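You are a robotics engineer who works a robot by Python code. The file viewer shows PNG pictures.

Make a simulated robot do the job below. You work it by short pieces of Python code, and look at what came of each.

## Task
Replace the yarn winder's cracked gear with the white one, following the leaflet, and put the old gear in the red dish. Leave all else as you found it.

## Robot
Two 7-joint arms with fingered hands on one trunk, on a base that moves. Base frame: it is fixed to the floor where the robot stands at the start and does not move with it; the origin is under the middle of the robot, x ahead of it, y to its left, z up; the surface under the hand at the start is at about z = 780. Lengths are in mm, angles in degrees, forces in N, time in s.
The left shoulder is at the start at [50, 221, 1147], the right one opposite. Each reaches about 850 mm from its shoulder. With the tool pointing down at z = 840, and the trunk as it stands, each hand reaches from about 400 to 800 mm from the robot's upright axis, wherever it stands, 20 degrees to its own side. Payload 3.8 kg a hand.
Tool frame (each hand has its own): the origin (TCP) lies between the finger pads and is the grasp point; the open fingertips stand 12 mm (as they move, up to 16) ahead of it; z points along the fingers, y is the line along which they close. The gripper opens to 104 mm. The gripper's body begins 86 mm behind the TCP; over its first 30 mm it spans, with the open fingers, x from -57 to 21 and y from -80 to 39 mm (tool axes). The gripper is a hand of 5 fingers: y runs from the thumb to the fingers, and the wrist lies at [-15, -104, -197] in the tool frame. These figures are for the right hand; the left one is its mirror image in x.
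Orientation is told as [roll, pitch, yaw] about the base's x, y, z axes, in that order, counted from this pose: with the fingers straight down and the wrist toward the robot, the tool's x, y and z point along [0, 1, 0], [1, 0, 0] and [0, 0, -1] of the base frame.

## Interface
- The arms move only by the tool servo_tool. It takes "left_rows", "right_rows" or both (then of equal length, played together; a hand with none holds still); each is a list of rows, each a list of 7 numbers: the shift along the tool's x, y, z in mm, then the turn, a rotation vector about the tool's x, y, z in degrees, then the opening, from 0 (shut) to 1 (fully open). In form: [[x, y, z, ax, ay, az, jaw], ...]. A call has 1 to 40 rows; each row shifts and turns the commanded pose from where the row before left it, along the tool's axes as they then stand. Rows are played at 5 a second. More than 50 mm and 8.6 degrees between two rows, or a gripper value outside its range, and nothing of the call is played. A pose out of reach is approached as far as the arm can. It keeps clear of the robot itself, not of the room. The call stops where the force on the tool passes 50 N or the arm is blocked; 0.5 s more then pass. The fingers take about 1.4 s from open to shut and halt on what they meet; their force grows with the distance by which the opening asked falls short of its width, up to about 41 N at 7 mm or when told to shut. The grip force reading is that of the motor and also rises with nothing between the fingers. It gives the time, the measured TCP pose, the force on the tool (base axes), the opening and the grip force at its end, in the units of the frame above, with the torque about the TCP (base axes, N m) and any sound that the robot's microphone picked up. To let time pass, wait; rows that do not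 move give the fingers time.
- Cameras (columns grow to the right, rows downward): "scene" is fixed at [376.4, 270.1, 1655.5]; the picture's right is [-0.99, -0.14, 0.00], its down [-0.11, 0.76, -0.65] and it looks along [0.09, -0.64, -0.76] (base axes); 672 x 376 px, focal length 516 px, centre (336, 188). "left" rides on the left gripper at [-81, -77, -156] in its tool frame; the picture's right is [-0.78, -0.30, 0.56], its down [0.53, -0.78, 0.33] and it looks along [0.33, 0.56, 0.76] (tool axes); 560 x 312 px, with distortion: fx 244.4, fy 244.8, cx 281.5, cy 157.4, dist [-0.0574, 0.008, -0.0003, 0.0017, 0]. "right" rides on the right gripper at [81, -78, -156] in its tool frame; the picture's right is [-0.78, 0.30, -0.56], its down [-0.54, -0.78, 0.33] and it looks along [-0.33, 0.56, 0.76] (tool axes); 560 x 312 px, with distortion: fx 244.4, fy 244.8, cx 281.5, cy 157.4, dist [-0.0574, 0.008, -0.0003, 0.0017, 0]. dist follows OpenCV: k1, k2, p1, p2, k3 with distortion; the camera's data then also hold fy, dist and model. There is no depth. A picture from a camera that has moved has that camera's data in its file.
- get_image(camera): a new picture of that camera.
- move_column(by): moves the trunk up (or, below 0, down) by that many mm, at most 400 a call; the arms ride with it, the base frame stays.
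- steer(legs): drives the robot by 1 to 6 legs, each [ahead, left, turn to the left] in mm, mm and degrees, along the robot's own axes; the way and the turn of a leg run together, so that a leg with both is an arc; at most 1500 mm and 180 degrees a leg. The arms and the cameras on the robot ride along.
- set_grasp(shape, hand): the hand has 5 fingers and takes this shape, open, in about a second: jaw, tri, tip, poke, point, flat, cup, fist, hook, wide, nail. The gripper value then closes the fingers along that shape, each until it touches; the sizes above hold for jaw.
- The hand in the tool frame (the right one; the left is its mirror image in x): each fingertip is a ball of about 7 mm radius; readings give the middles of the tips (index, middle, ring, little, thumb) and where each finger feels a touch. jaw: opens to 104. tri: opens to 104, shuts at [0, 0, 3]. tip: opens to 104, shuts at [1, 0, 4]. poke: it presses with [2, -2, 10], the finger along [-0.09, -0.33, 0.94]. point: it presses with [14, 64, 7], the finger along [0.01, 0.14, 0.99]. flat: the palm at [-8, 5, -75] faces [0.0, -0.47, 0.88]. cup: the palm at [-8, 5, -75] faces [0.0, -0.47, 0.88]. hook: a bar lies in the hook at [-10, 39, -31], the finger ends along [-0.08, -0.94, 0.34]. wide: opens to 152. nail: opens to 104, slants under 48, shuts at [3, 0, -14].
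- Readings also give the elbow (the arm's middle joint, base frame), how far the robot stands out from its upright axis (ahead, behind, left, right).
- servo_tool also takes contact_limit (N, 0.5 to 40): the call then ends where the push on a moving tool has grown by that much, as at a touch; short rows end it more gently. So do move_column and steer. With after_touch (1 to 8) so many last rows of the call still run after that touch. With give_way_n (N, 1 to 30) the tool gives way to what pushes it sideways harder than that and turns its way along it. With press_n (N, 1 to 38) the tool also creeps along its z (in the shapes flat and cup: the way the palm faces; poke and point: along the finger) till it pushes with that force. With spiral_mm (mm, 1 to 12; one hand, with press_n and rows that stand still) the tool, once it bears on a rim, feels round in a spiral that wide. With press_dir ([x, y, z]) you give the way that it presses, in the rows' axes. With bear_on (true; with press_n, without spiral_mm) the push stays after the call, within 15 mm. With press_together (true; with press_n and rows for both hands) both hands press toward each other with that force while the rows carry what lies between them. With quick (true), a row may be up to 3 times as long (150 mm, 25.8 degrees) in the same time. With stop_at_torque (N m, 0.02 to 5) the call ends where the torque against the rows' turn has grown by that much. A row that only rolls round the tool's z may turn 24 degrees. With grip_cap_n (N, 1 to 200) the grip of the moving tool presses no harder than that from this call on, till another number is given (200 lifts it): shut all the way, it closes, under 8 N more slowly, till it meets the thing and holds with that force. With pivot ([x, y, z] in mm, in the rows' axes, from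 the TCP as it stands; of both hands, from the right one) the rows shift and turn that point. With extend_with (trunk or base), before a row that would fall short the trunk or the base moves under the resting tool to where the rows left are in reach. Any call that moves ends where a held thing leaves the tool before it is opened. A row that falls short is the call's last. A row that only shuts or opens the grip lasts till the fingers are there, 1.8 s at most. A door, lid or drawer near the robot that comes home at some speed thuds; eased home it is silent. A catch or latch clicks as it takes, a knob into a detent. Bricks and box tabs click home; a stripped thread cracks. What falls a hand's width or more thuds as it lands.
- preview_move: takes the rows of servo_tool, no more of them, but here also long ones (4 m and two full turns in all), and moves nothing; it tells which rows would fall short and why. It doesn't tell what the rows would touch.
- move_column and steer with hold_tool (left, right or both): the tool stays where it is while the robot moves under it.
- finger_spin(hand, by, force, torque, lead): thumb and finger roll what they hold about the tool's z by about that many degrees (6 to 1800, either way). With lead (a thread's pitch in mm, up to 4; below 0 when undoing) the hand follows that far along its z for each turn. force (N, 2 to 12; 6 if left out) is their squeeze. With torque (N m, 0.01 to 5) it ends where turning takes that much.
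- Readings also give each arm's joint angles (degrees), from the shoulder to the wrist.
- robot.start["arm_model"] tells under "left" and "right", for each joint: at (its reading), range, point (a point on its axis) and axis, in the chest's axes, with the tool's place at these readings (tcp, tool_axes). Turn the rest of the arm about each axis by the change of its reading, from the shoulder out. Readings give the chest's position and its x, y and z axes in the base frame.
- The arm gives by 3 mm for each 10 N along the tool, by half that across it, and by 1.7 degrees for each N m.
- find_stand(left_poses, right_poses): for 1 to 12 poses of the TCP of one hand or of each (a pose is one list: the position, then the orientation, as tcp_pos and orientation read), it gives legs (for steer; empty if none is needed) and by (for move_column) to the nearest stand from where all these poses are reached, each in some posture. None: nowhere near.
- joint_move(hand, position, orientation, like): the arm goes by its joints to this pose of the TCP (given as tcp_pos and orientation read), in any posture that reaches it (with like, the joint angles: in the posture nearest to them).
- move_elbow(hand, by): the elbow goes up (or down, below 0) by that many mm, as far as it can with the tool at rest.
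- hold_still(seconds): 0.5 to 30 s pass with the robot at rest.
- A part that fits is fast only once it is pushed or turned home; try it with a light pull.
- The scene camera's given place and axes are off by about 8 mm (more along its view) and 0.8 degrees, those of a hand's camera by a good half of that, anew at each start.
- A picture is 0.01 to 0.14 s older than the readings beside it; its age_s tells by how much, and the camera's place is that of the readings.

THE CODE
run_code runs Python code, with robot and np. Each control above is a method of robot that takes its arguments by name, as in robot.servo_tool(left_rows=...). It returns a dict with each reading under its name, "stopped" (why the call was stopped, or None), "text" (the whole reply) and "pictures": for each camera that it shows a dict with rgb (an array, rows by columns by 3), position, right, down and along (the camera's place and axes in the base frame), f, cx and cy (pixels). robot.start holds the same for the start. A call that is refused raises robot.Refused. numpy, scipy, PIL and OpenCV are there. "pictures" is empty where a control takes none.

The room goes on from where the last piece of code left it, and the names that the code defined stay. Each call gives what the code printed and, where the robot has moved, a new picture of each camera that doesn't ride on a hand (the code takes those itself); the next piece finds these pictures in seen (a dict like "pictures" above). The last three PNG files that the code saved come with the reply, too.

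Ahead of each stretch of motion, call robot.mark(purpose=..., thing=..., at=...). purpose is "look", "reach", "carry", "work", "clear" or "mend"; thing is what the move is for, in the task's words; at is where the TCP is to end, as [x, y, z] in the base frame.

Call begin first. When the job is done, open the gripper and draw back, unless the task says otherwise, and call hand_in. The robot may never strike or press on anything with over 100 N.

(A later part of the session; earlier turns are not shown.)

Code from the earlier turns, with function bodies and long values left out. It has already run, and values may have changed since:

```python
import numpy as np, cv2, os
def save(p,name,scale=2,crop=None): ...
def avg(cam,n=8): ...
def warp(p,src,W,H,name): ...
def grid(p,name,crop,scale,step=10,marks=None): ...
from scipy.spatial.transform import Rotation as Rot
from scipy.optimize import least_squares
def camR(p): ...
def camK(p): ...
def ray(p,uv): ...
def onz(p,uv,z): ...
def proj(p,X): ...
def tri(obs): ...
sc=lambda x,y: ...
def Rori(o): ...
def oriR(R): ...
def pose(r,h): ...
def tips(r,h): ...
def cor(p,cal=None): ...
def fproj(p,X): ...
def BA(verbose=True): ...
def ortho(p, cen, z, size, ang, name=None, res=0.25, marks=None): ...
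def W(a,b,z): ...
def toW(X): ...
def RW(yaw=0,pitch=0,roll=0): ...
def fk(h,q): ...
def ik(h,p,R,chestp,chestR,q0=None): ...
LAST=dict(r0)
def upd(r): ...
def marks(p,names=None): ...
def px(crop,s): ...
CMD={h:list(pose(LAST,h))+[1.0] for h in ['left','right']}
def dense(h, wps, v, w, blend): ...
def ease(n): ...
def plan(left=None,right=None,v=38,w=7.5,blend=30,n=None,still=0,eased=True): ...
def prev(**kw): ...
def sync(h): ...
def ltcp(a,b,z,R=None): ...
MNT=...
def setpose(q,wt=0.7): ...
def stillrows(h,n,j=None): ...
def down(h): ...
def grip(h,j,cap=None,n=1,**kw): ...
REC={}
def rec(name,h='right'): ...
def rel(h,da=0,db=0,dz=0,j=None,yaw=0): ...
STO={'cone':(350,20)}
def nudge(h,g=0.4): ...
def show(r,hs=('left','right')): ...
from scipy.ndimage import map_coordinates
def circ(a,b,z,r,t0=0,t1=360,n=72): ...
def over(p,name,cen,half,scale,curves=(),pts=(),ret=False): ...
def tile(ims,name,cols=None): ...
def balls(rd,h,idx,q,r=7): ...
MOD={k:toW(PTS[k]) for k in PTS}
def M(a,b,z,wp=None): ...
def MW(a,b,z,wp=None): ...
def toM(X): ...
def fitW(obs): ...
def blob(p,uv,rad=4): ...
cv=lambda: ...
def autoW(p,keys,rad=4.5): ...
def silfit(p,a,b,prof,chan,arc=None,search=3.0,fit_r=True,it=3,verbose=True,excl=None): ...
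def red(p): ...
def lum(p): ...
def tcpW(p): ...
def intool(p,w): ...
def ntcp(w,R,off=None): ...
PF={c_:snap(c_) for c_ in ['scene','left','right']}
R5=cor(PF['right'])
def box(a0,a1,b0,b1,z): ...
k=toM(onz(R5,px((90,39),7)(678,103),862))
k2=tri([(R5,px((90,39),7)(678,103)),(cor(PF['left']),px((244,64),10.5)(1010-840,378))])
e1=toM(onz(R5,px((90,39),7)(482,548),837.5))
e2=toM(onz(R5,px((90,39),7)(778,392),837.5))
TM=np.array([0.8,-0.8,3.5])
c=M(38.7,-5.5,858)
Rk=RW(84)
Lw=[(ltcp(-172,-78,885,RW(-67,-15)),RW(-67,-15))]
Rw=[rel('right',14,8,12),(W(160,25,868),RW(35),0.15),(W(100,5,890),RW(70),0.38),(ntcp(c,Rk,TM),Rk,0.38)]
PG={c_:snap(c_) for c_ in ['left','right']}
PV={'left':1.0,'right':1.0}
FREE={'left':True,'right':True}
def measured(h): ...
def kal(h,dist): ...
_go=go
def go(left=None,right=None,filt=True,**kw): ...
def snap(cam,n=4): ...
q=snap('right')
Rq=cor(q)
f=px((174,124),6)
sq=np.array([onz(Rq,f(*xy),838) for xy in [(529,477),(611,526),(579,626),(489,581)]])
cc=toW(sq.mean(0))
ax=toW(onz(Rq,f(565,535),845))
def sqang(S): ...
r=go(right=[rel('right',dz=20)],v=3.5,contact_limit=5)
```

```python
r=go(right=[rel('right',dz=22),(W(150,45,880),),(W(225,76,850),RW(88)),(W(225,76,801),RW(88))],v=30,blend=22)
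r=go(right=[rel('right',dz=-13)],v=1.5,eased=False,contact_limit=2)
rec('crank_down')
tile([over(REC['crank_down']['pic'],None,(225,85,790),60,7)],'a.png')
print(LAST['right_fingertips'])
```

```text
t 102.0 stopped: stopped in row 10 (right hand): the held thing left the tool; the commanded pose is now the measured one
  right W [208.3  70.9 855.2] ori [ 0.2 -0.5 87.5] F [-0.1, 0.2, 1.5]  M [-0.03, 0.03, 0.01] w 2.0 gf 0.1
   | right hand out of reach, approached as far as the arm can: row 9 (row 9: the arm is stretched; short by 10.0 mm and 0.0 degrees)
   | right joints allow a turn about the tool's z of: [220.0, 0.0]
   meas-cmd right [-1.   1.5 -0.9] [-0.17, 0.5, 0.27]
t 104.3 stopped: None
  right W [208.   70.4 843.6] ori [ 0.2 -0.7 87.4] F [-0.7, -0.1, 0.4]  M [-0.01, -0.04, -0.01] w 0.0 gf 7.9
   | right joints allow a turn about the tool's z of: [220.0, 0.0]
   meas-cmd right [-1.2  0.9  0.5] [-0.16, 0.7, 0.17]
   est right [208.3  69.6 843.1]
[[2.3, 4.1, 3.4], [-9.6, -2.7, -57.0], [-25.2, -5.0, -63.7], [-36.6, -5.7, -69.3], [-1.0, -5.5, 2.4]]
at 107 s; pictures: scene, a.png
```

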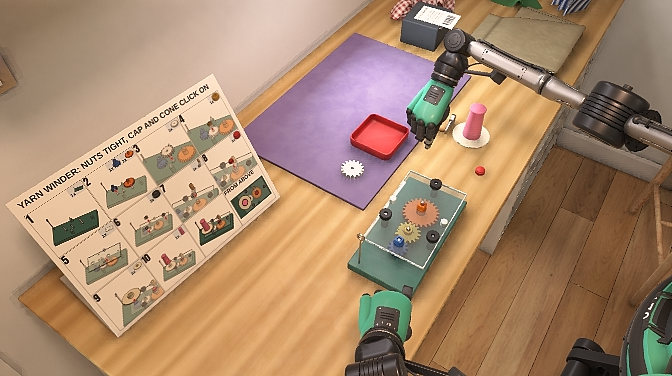

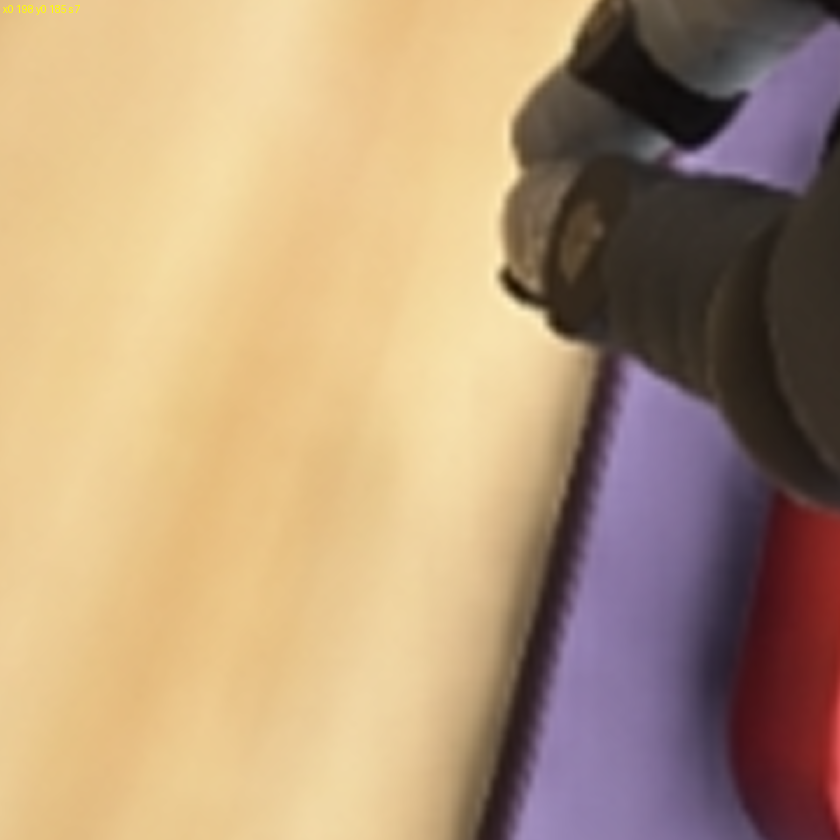

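```python
Q={c_:snap(c_) for c_ in ['scene','left','right']}
grid(Q['scene'],'s.png',(330,70,520,260),7)
save(Q['right'],'a.png',2.8);save(Q['left'],'b.png',2.8)
print(LAST['text'])
```

```text
time: 104.3
left_tcp_pos: [333.3, -121.2, 869.5]
left_orientation: [0.1, -15.1, -92.3]
left_ft_force: [-0.4, 0.4, 0.3]
left_moment: [-0.01, 0.02, -0.03]
left_gripper_width: 96.1
left_finger_force: 0.1
left_shape: point
left_fingertips: [[-13.6, 61.4, -0.4], [9.8, -6.5, -57.2], [25.0, -10.3, -63.3], [37.7, -10.4, -67.3], [-17.6, 30.9, -27.4]]
left_joint angles: [16.9, 65.7, -23.5, 127.9, 83.2, -45.6, -26.2]
left_elbow: [234.6, 339.0, 1023.8]
right_tcp_pos: [290.5, -588.2, 843.6]
right_orientation: [0.2, -0.7, 62.3]
right_ft_force: [-0.7, -0.1, 0.4]
right_moment: [-0.01, -0.04, -0.01]
right_gripper_width: 0.0
right_finger_force: 7.9
right_shape: tip
right_fingertips: [[2.3, 4.1, 3.4], [-9.6, -2.7, -57.0], [-25.2, -5.0, -63.7], [-36.6, -5.7, -69.3], [-1.0, -5.5, 2.4]]
right_joint angles: [75.1, 28.2, -42.0, 30.7, 86.1, -94.8, -96.9]
right_elbow: [2.9, -477.6, 1061.0]
right joints allow a turn about the tool's z of: [220.0, 0.0]
trunk travel left (down, up): [-225.0, 231.0]
robot x, y, heading: [-92.9, -31.8, -30.1]
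stands out: [670.0, 380.0, 561.0, 451.0]
chest position: [-81.0, -35.6, 1152.3]
chest axes: [[0.8571, -0.4953, -0.1419], [0.5004, 0.8658, 0.0], [0.1229, -0.071, 0.9899]]
at 112 s; pictures: s.png, a.png, b.png
```

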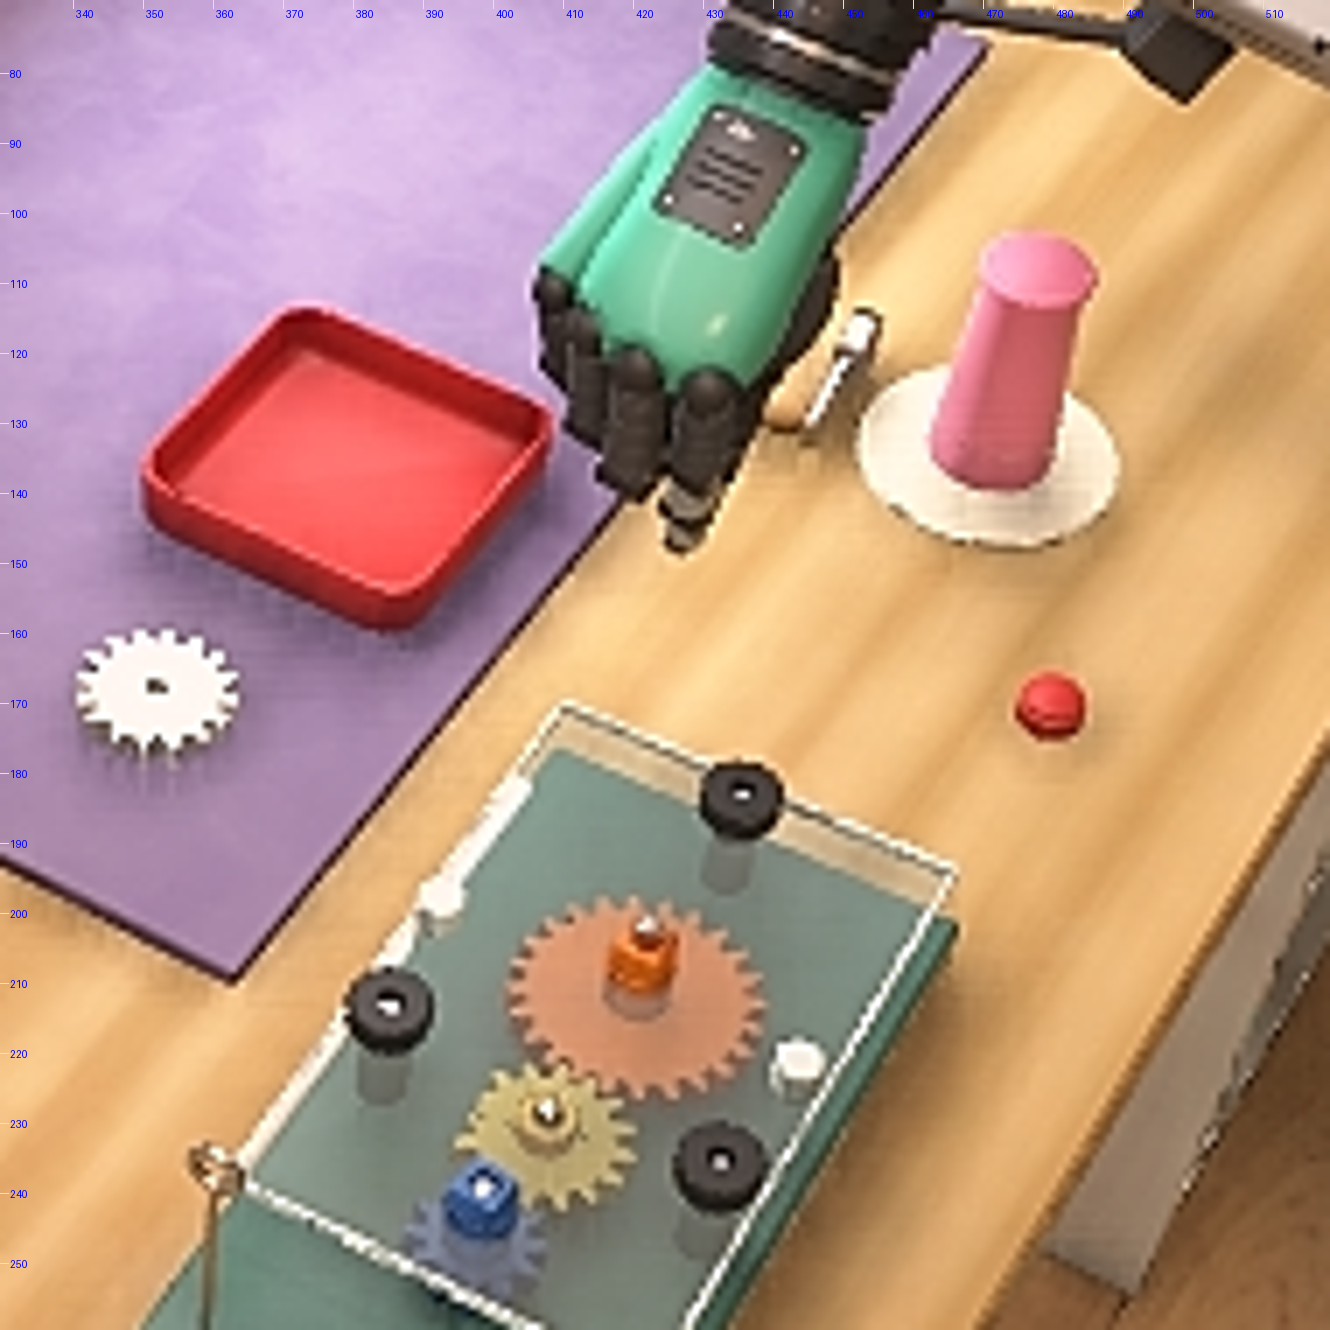

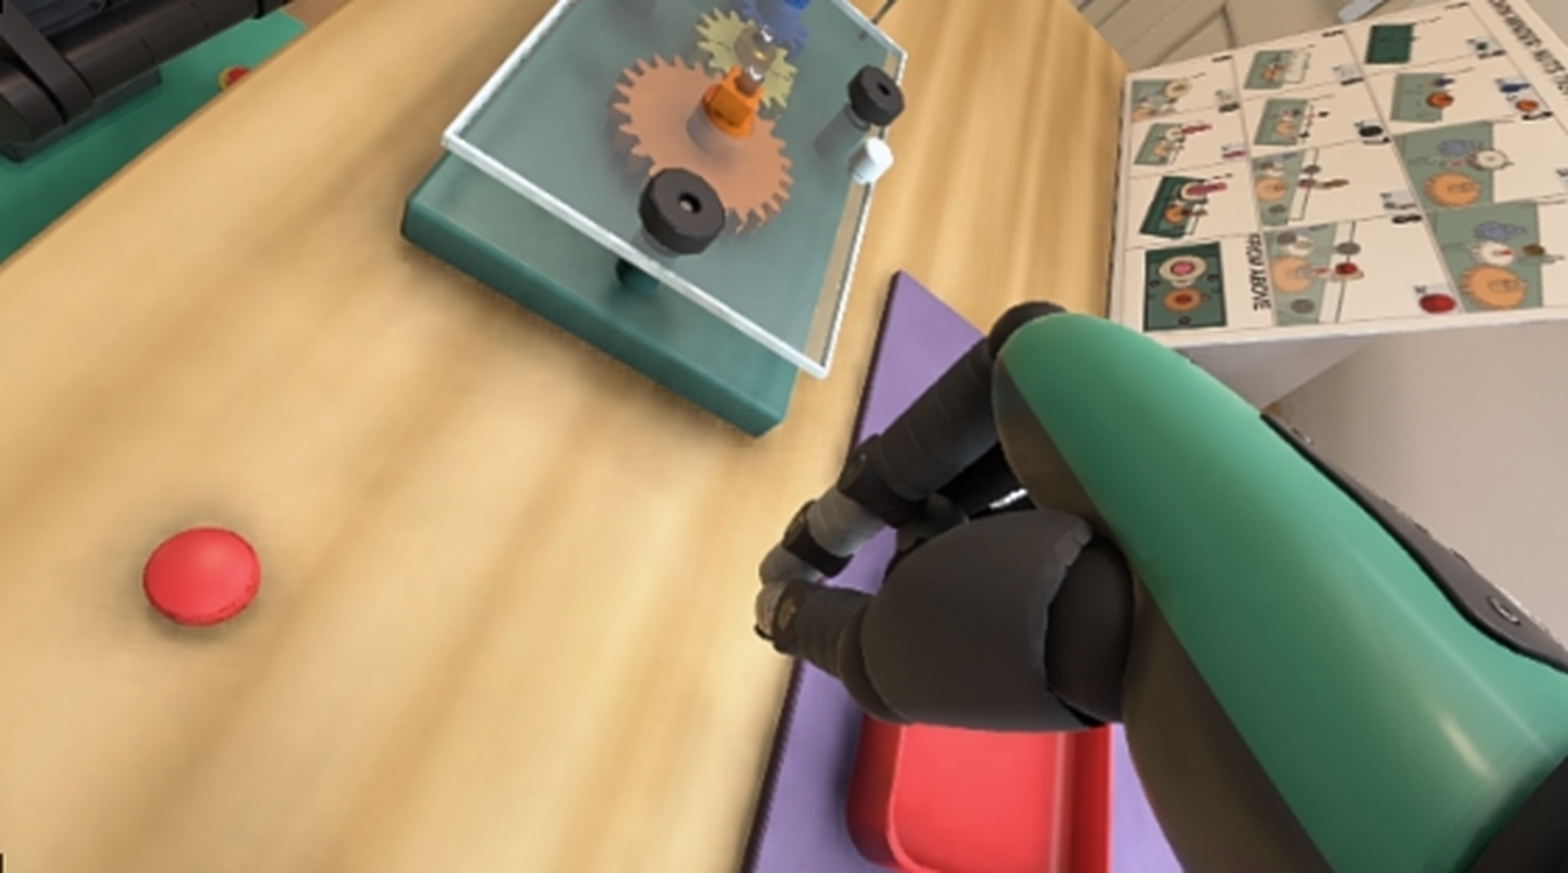

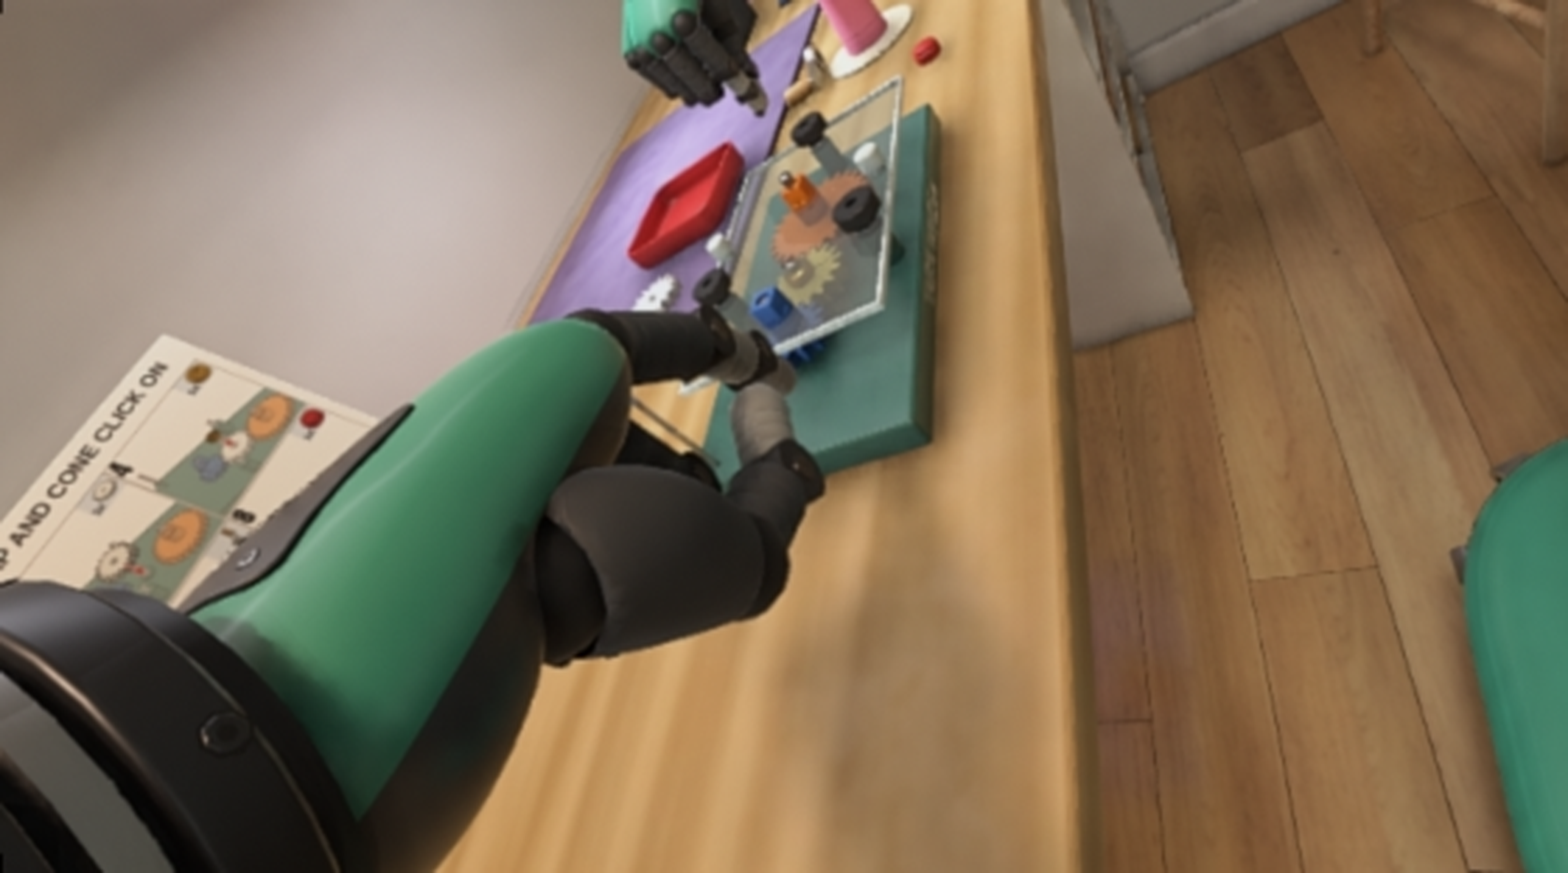

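```python
_go2=go
def go(left=None,right=None,check=True,**kw):
    if check:
        rows,_=plan(left,right,**{k:kw[k] for k in ['v','w','blend','n','still','eased'] if k in kw})
        t=robot.preview_move(**rows)['text']
        if not t.startswith('every row is in reach'): raise RuntimeError(t)
    return _go2(left,right,**kw)
PV['right']=2
Rn=RW(35)
c=M(105.7,-5.1,858)
robot.mark(purpose='reach',thing='nut (right end)',at=ntcp((c[0],c[1],835.8),Rn,TM).tolist())
r=go(right=[(W(175,45,872),RW(70),0.2),(ntcp((c[0]+3,c[1]+2,872),Rn,TM),Rn,0.36),(ntcp(c,Rn,TM),Rn,0.36)],v=22,blend=15)
q=snap('right');PH=q
NUT=[(830,11.8),(839.3,11.8)]
def dark(p): return -lum(p)
x=silfit(q,c[0],c[1],NUT,dark(q),arc=[(120,60)])
print('stud',toW(onz(cor(q),blob(q,fproj(cor(q),W(x[0],x[1],837.8))[0]),837.8)),'in tool',intool(q,(x[0],x[1],835)),LAST['right_fingertips'])
over(q,'a.png',(c[0]-10,c[1],838),70,7,[circ(x[0],x[1],z,r_+x[2]) for z,r_ in NUT]+balls(LAST,'right',[0,4],q,6.7))
```

```text
t 115.0 stopped: None
  right W [112.2   4.2 860.4] ori [ 0.  -0.2 35.1] F [-1.0, 0.9, 0.0]  M [0.01, -0.02, 0.0] w 36.1 gf 0.0
   | right joints allow a turn about the tool's z of: [170.0, -160.0]
   meas-cmd right [-0.8  0.1 -1.1] [0.16, 0.11, 0.1]
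   est right [112.1   4.3 860.9]
  fit right [113.59, 2.65, 0.56] n 103 mad 0.11
stud [112.7  -2.2 837.8] in tool [-0.4 -2.3 25.9] [[0.6, 25.0, 4.4], [-7.6, -3.7, -46.7], [-25.5, -6.1, -56.3], [-36.0, -8.5, -63.0], [0.1, -26.8, 3.3]]
at 115 s; pictures: scene, a.png
```

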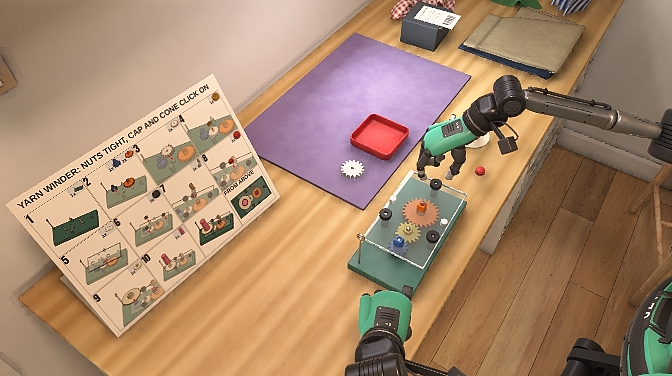

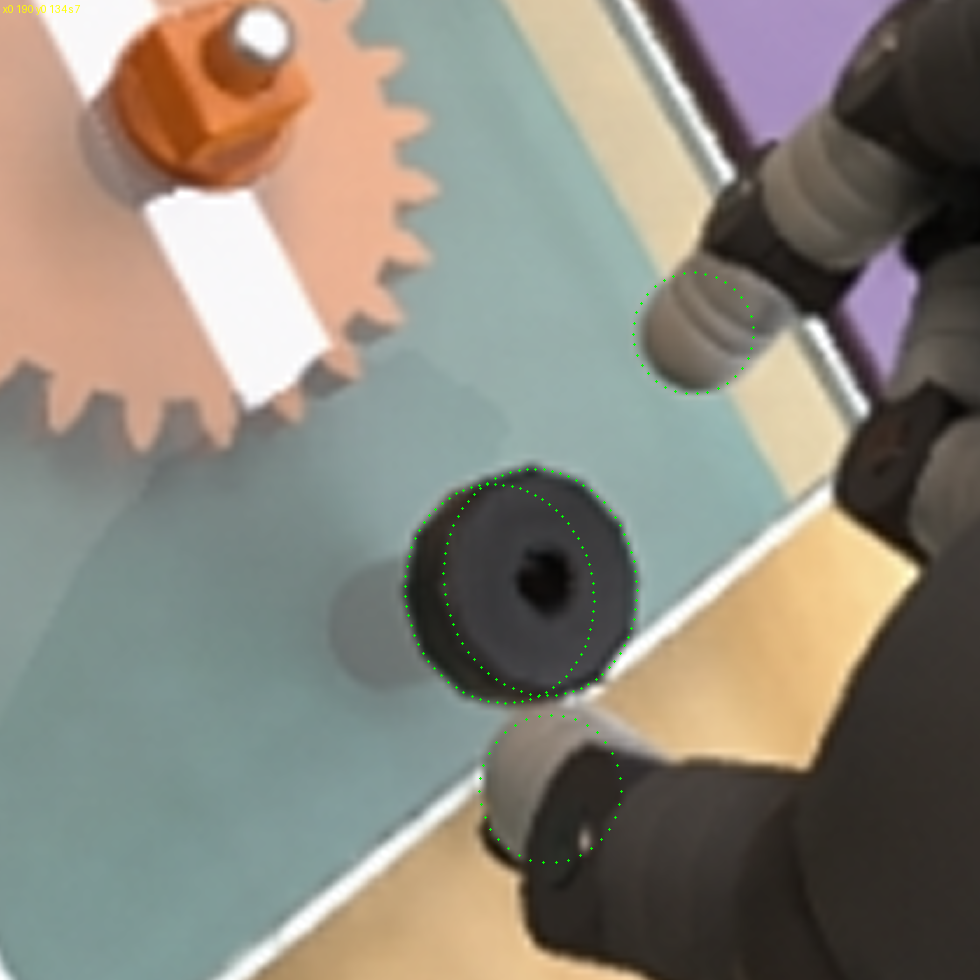

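```python
NUT=[(830,12.3),(839.3,12.3)]
TM=np.array([0.4,-0.8,3.7])
def nutprof(dz): return [(z+dz,r_) for z,r_ in NUT]
NP={'C':np.array([x[0],x[1]])}
r=go(right=[(ntcp((x[0],x[1],836),CMD['right'][1],TM),None,0.33)],v=8)
rec('C_before')
robot.mark(purpose='work',thing='nut (undo)',at=CMD['right'][0].tolist())
r=upd(robot.finger_spin(hand='right',by=-360,force=8,torque=0.5,lead=-1.0));print(r['text']);FREE['right']=False
q=snap('right')
tile([over(p,None,(x[0],x[1],838),45,8,[circ(x[0],x[1],z,r_) for z,r_ in NUT]) for p in [REC['C_before']['pic'],q]],'a.png')
```

```text
t 116.3 stopped: None
  right W [114.8   4.2 840.7] ori [ 0.  -0.3 35.1] F [-0.6, 0.8, -0.3]  M [0.0, 0.0, -0.01] w 34.2 gf 0.0
   | right joints allow a turn about the tool's z of: [100.0, -160.0]
   meas-cmd right [1.3 0.6 1. ] [0.18, 0.02, 0.1]
   est right [113.6   3.6 840.3]
time: 152.7
left_tcp_pos: [333.3, -121.2, 869.5]
left_orientation: [0.1, -15.1, -92.3]
left_ft_force: [0.7, 0.4, -0.2]
left_mean force: [0.08, -0.19, 0.06]
left_moment: [-0.01, 0.01, 0.0]
left_gripper_width: 96.1
left_finger_force: 0.0
left_shape: point
left_fingertips: [[-13.6, 61.4, -0.4], [9.8, -6.5, -57.2], [25.0, -10.3, -63.3], [37.7, -10.4, -67.3], [-17.6, 30.9, -27.4]]
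left_joint angles: [16.8, 65.6, -23.6, 127.7, 83.1, -45.5, -26.4]
left_elbow: [235.6, 338.0, 1022.7]
right_tcp_pos: [269.2, -474.2, 842.5]
right_orientation: [0.0, -0.1, 9.9]
right_ft_force: [-0.6, 0.0, -0.2]
right_mean force: [-0.01, 0.29, 0.27]
right_moment: [-0.02, 0.0, 0.03]
right_gripper_width: 28.4
right_finger_force: 0.1
right_shape: tip
right_fingertips: [[-0.7, 21.9, 3.7], [-8.5, -4.5, -48.0], [-25.4, -5.9, -57.2], [-36.0, -8.5, -63.0], [-0.4, -23.1, 2.2]]
right_joint angles: [65.2, 62.1, -67.9, 103.5, 74.6, -49.2, -1.0]
right_elbow: [-158.7, -532.7, 1070.4]
trunk travel left (down, up): [-225.0, 231.0]
robot x, y, heading: [-92.9, -31.8, -30.1]
stands out: [591.0, 380.0, 561.0, 540.0]
chest position: [-80.8, -36.2, 1153.5]
chest axes: [[0.8572, -0.4954, -0.1405], [0.5003, 0.8658, 0.0], [0.1216, -0.0703, 0.9901]]
fingers rolled: -360.0
strokes: 4
at 153 s; pictures: scene, a.png
```

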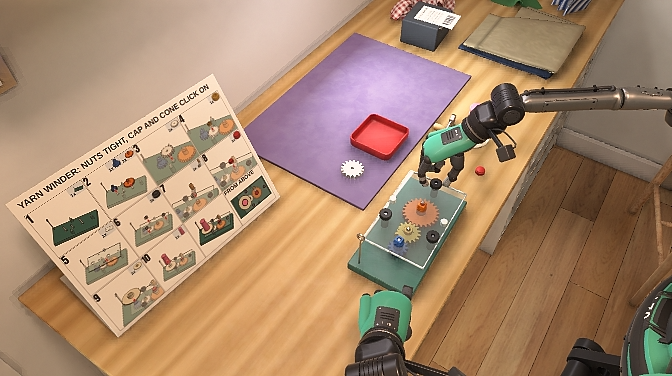

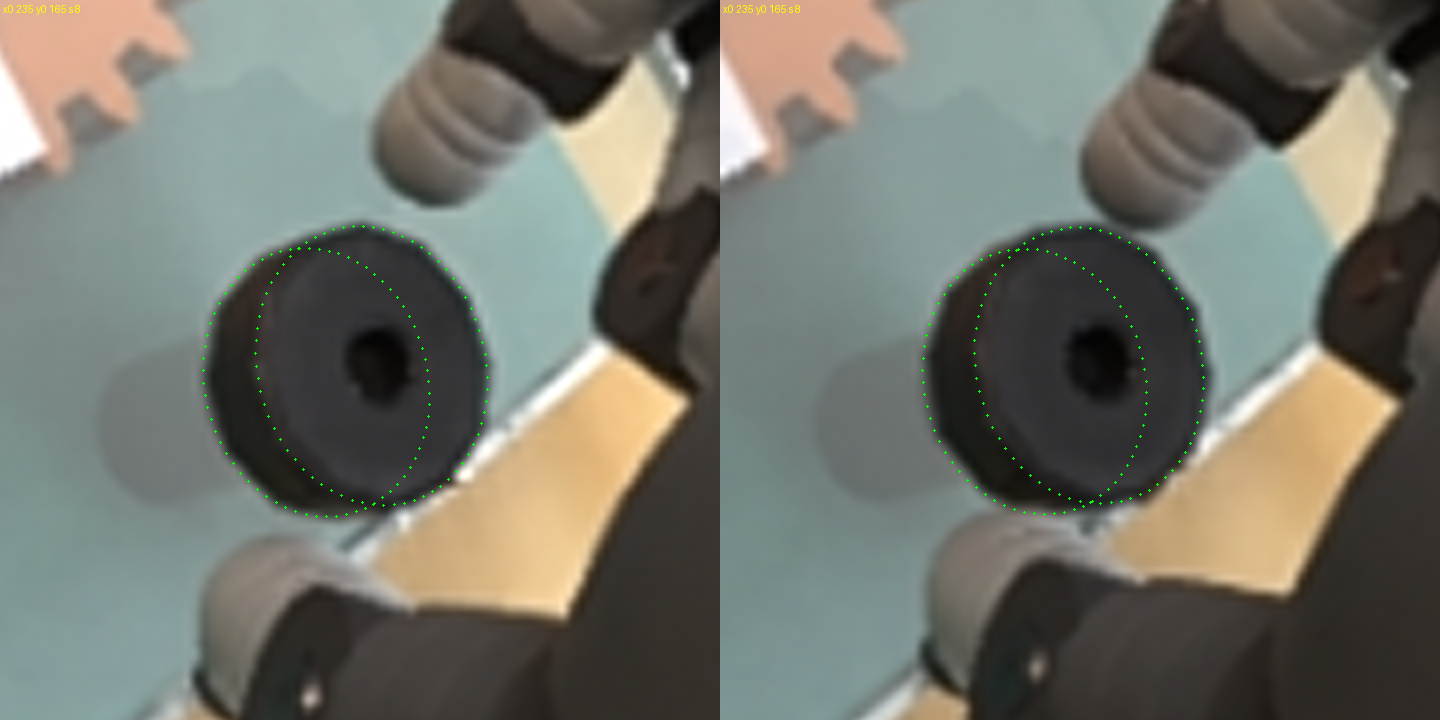

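```python
def shift(p1,p2,box):
    x0,y0,x1,y1=box;A=lum(p1).astype(np.float32);B=lum(p2).astype(np.float32)
    yy,xx=np.mgrid[y0:y1,x0:x1];t=A[y0:y1,x0:x1];t=(t-t.mean())/t.std()
    def f(d):
        s=map_coordinates(B,[yy+d[1],xx+d[0]],order=3);return ((s-s.mean())/s.std()-t).ravel()
    return least_squares(f,[0.,0.],diff_step=None,loss='soft_l1',f_scale=0.3,x_scale=1,jac='3-point').x
p1=REC['C_before']['pic']
print('nut hole',shift(p1,q,(274,203,291,219)).round(2).tolist(),'gear teeth',shift(p1,q,(225,150,258,190)).round(2).tolist(),'post',shift(p1,q,(244,208,258,230)).round(2).tolist())
Rq=cor(p1);print('px per mm',np.round(fproj(Rq,W(x[0],x[1],840))-fproj(Rq,W(x[0],x[1],839)),2).tolist(),np.round(fproj(Rq,MW(75,-6,812))-fproj(Rq,MW(75,-6,811)),2).tolist(),np.round(fproj(Rq,MW(105,-6,800))-fproj(Rq,MW(105,-6,799)),2).tolist())
```

```text
nut hole [-0.0, -0.22] gear teeth [0.13, 0.02] post [-0.32, -0.32]
px per mm [[0.78, -0.23]] [[0.53, -0.32]] [[0.55, -0.17]]
at 153 s; pictures: none, as the robot has not moved
```

```python
def spin(**kw):
    r=upd(robot.finger_spin(hand='right',**kw));FREE['right']=False;show(r,['right']);print('   tips',r['right_fingertips'][0],r['right_fingertips'][4]);return r
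r=spin(by=-1080,force=6,lead=-0.6)
q=snap('right')
tile([over(p,None,(x[0],x[1],838),45,8,[circ(x[0],x[1],z,r_) for z,r_ in NUT]) for p in [REC['C_before']['pic'],q]],'a.png')
```

```text
t 216.1 stopped: it has come off its thread and is still held
  right W [115.2   3.3 851.1] ori [ -0.4   0.1 174.8] F [-0.4, -0.3, -0.6]  M [-0.02, 0.02, 0.0] w 21.2 gf 6.0
   | right_touch: [[1.0, 11.8, 4.1], -, -, -, [0.1, -12.8, 3.1]]
   | fingers rolled: -860.0
   | strokes: 6
   | stopped: it has come off its thread and is still held
   tips [-0.3, 16.3, 4.5] [1.4, -17.7, 2.7]
at 216 s; pictures: scene, a.png
```

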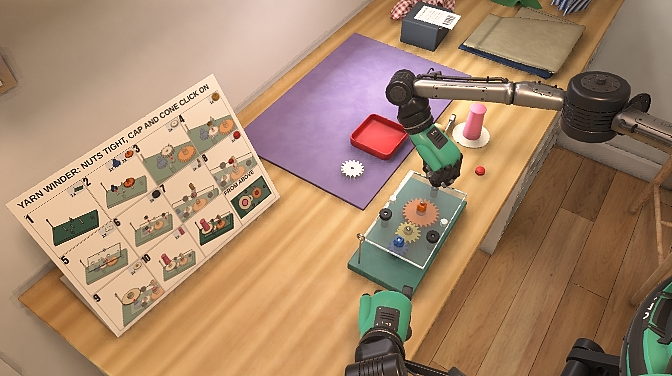

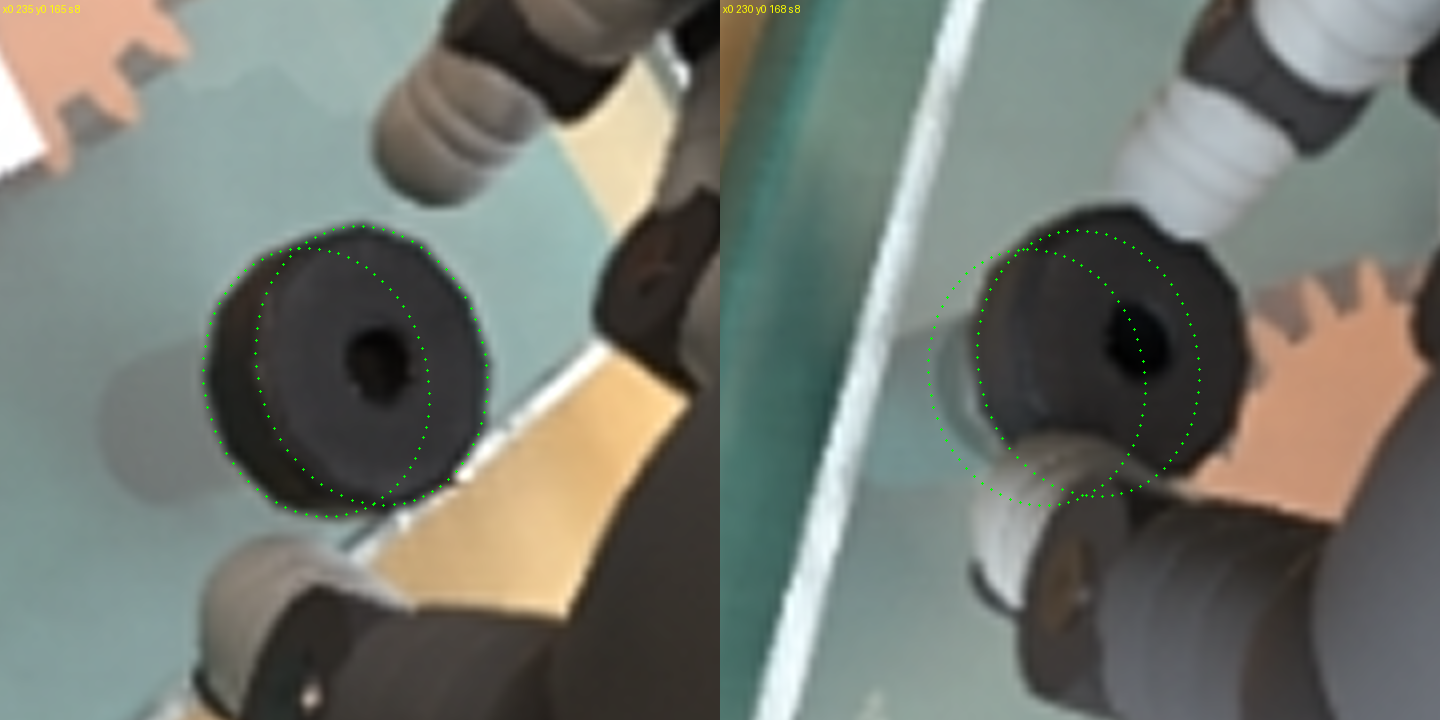

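```python
def resync(h,j=None):
    CMD[h][0],CMD[h][1]=measured(h);PV[h]=0.6
    if j is not None: CMD[h][2]=j
def held(r,wmin,h='right'):
    if r.get('stopped') and 'left the tool' in r['stopped'] or r[h+'_gripper_width']<wmin: raise RuntimeError('lost')
resync('right',0.0)
STO['C']=(190,5)
robot.mark(purpose='carry',thing='nut (right end)',at=W(190,5,794).tolist())
r=go(right=[rel('right',dz=18,yaw=-12),(W(150,4,868),RW(105)),(W(188,5,850),RW(45)),(W(190,5,803),RW(35))],v=24,w=8,blend=14,grip_cap_n=5);held(r,15)
r=go(right=[rel('right',dz=-13)],v=1.6,eased=False,contact_limit=2)
rec('C_down');print(r['right_fingertips'])
tile([over(REC['C_down']['pic'],None,(190,5,790),45,8)],'a.png')
```

```text
t 220.5 stopped: None
  right W [189.1   5.6 802.9] ori [ 0.3  0.  35.2] F [-0.8, -0.1, -0.2]  M [0.02, 0.0, -0.02] w 22.6 gf 5.2
   | right_touch: [[1.0, 12.1, 2.3], -, -, -, [-0.2, -12.9, 3.2]]
   | right joints allow a turn about the tool's z of: [190.0, -140.0]
   meas-cmd right [-0.9  0.6 -0.1] [-0.17, 0.25, 0.2]
   est right [189.1   5.  803. ]
t 222.6 stopped: stopped in row 8 (right hand): the force on the tool changed by as much as was asked; the commanded pose now lies on the row's line, as far along as the tool got
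  right W [189.2   4.2 796.3] ori [ 0.3  0.  35.3] F [-0.1, 0.4, 1.0]  M [0.02, 0.0, 0.0] w 22.7 gf 5.2
   | right_touch: [[1.2, 12.4, 3.0], -, -, -, [0.0, -12.7, 2.4]]
   | right joints allow a turn about the tool's z of: [190.0, -140.0]
   meas-cmd right [ 0.1 -0.9  0. ] [-0.02, -0.02, 0.15]
[[1.1, 16.4, 2.9], [-8.5, -3.0, -56.8], [-24.8, -3.2, -64.2], [-37.0, -6.0, -69.5], [0.4, -19.8, 3.6]]
at 223 s; pictures: scene, a.png
```

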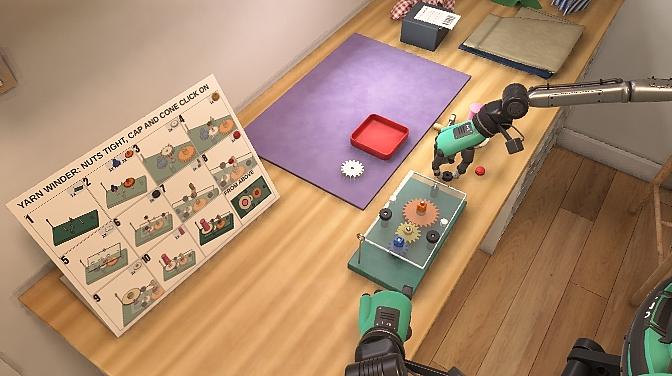

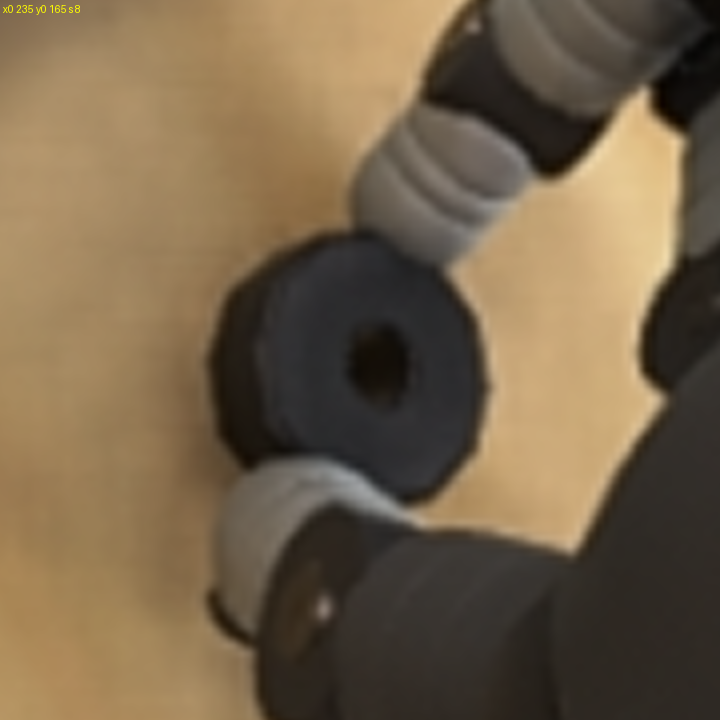

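```python
def hover_nut(key,via,yaw):
    c=M(*MOD['nut'+key][:2],856);R=RW(yaw)
    robot.mark(purpose='reach',thing='nut '+key,at=ntcp((c[0],c[1],836),R,TM).tolist())
    r=go(right=via+[(ntcp((c[0],c[1],874),R,TM),R,0.35),(ntcp(c,R,TM),R,0.35)],v=30,blend=16)
    q=snap('right');x=silfit(q,c[0],c[1],NUT,dark(q),arc=[(120,60)])
    print('pred',c,'in tool',intool(q,(x[0],x[1],835)))
    over(q,'a.png',(c[0],c[1],838),70,6,[circ(x[0],x[1],z,r_+x[2]) for z,r_ in NUT]+balls(LAST,'right',[0,4],q,6.7))
    NP[key]=x[:2].copy();return q
robot.mark(purpose='clear',thing='nut (right end)',at=W(185,0,860).tolist())
r=go(right=[rel('right',j=0.35)],n=1,quiet=True,filt=False)
rec('C_rel')
qB=hover_nut('B',[rel('right',dz=45),(W(140,-25,880),)],20)
```

```text
t 226.9 stopped: None
  right W [-12.5 -56.1 858.7] ori [-0.1 -0.1 19.9] F [-0.1, 0.1, 0.1]  M [0.01, 0.0, 0.01] w 33.2 gf 0.0
   | right joints allow a turn about the tool's z of: [120.0, -210.0]
   meas-cmd right [-1.  -2.7 -1. ] [0.13, -0.06, -0.1]
   est right [-12.4 -55.5 858.2]
  fit right [-11.17, -54.36, 0.07] n 102 mad 0.11
pred [-11.6 -54.3 856. ] in tool [-1.6  0.7 23.2]
at 227 s; pictures: scene, a.png
```

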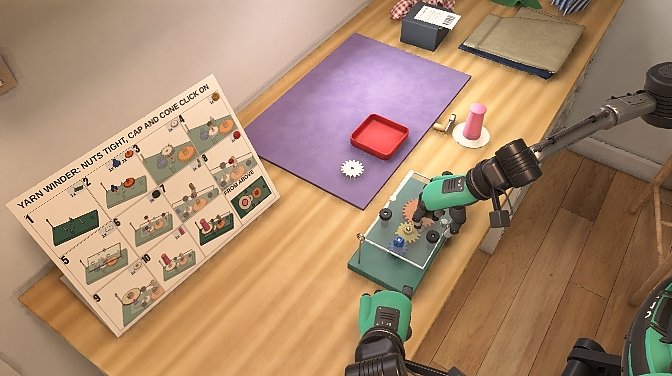

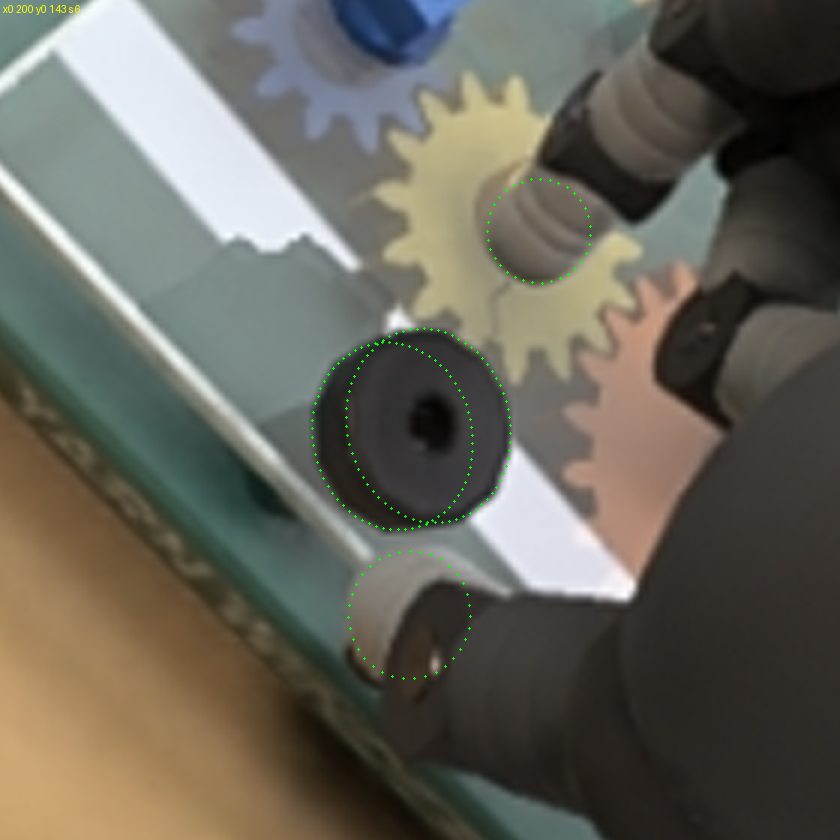

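```python
def undo(key):
    a,b=NP[key]
    r=go(right=[(ntcp((a,b,836.2),CMD['right'][1],TM),None,0.32)],v=8)
    rec(key+'_before')
    robot.mark(purpose='work',thing='nut '+key+' (undo)',at=CMD['right'][0].tolist())
    r=spin(by=-90,force=8,torque=0.5,lead=-0.7)
    q1=snap('right')
    if not r.get('stopped'): r=spin(by=-1440,force=6,lead=-0.7)
    q=snap('right')
    tile([over(p,None,(a,b,838),45,6.5,[circ(a,b,z,r_) for z,r_ in NUT]) for p in [REC[key+'_before']['pic'],q1,q]],'a.png')
    return r
r=undo('B')
```

```text
t 228.2 stopped: None
  right W [-10.7 -51.6 840.1] ori [-0.1 -0.1 20. ] F [0.6, -0.6, 0.1]  M [0.02, -0.03, -0.03] w 31.4 gf 0.0
   | right joints allow a turn about the tool's z of: [120.0, -210.0]
   meas-cmd right [0.4 1.9 0.2] [0.06, -0.05, 0.1]
   est right [-10.9 -52.5 839.9]
t 236.2 stopped: None
  right W [-12.7 -52.2 840.1] ori [  0.1   0.1 109.9] F [-0.2, 0.8, 0.9] [0.13, 0.33, 0.56] M [0.01, 0.0, -0.02] w 26.0 gf 0.1
   | fingers rolled: -90.0
   | strokes: 2
   tips [-0.6, 20.9, 3.9] [-1.2, -22.3, 2.1]
t 301.3 stopped: None
  right W [-10.5 -54.6 842. ] ori [  -0.1    0.  -149.8] F [0.7, 0.1, 0.1] [0.06, -0.06, 0.1] M [0.01, -0.02, -0.03] w 29.9 gf 0.0
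   | fingers rolled: -641.0
   | strokes: 8
   tips [-0.5, 21.8, 4.4] [0.0, -22.7, 2.7]
at 301 s; pictures: scene, a.png
```

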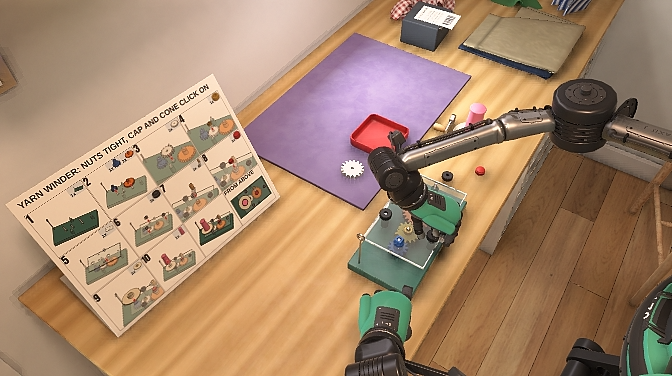

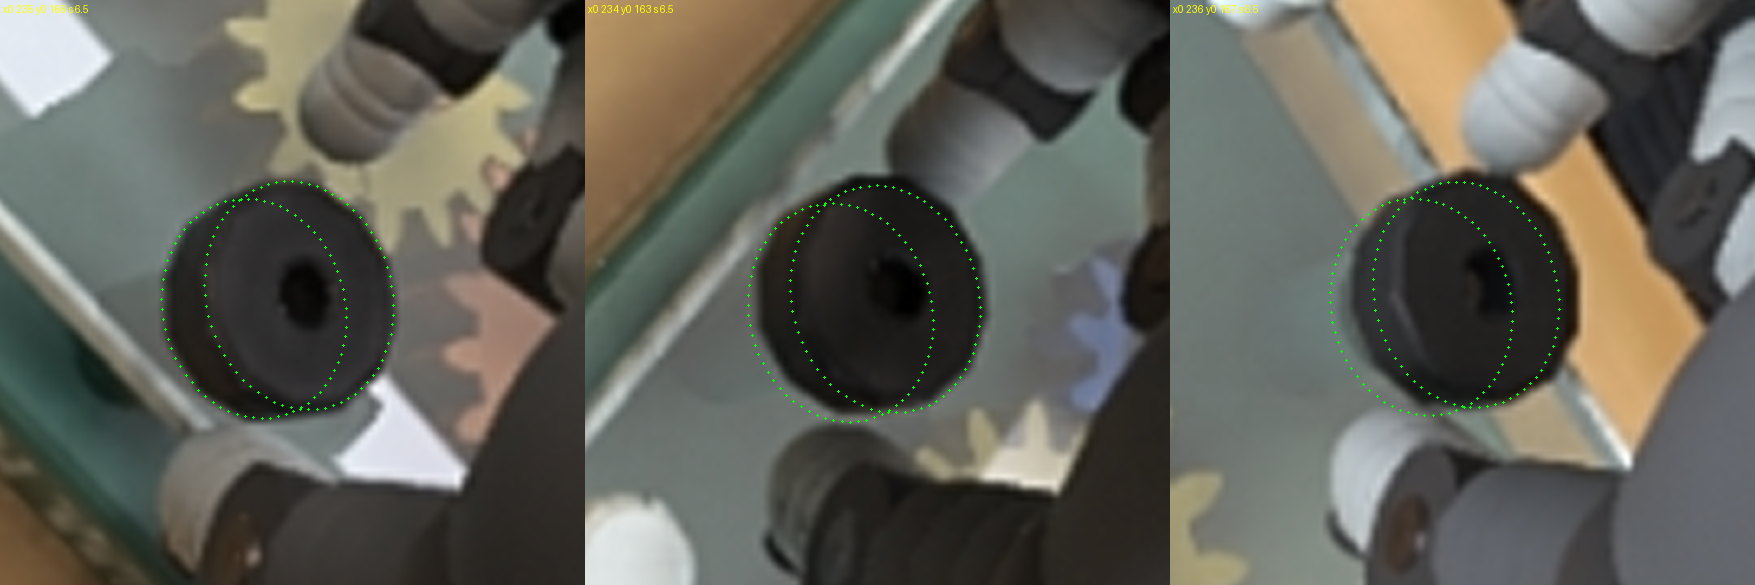

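```python
def roll(deg,j,step=20):
    n=max(1,int(np.ceil(abs(deg)/step))+1);s=np.diff(np.r_[0,ease(n)])*deg
    assert np.abs(s).max()<=24,s
    r=upd(robot.servo_tool(right_rows=[[0,0,0,0,0,float(d),j] for d in s]));show(r,['right']);return r
r=roll(175,0.29)
r=spin(by=-900,force=6,lead=-0.9)
a,b=NP['B'];q=snap('right')
tile([over(p,None,(a,b,838),45,6.5,[circ(a,b,z,r_) for z,r_ in NUT]) for p in [REC['B_before']['pic'],q]],'a.png')
```

```text
t 303.8 stopped: None
  right W [-11.6 -55.4 842. ] ori [ 0.4 -0.2 35.2] F [-0.1, -0.7, -0.6]  M [0.01, -0.02, 0.02] w 29.9 gf 0.1
   | right joints allow a turn about the tool's z of: [140.0, -190.0]
t 326.2 stopped: it has come off its thread and is still held
  right W [-11.7 -53.2 848.6] ori [  -0.5   -0.3 -154.6] F [-1.0, -0.5, 0.5]  M [0.0, 0.03, 0.03] w 19.7 gf 5.7
   | right_touch: [[1.4, 11.9, 3.4], -, -, -, [-1.3, -13.5, 2.8]]
   | fingers rolled: -350.0
   | strokes: 3
   | stopped: it has come off its thread and is still held
   tips [-0.4, 16.9, 4.3] [-0.2, -19.8, 2.6]
at 326 s; pictures: scene, a.png
```

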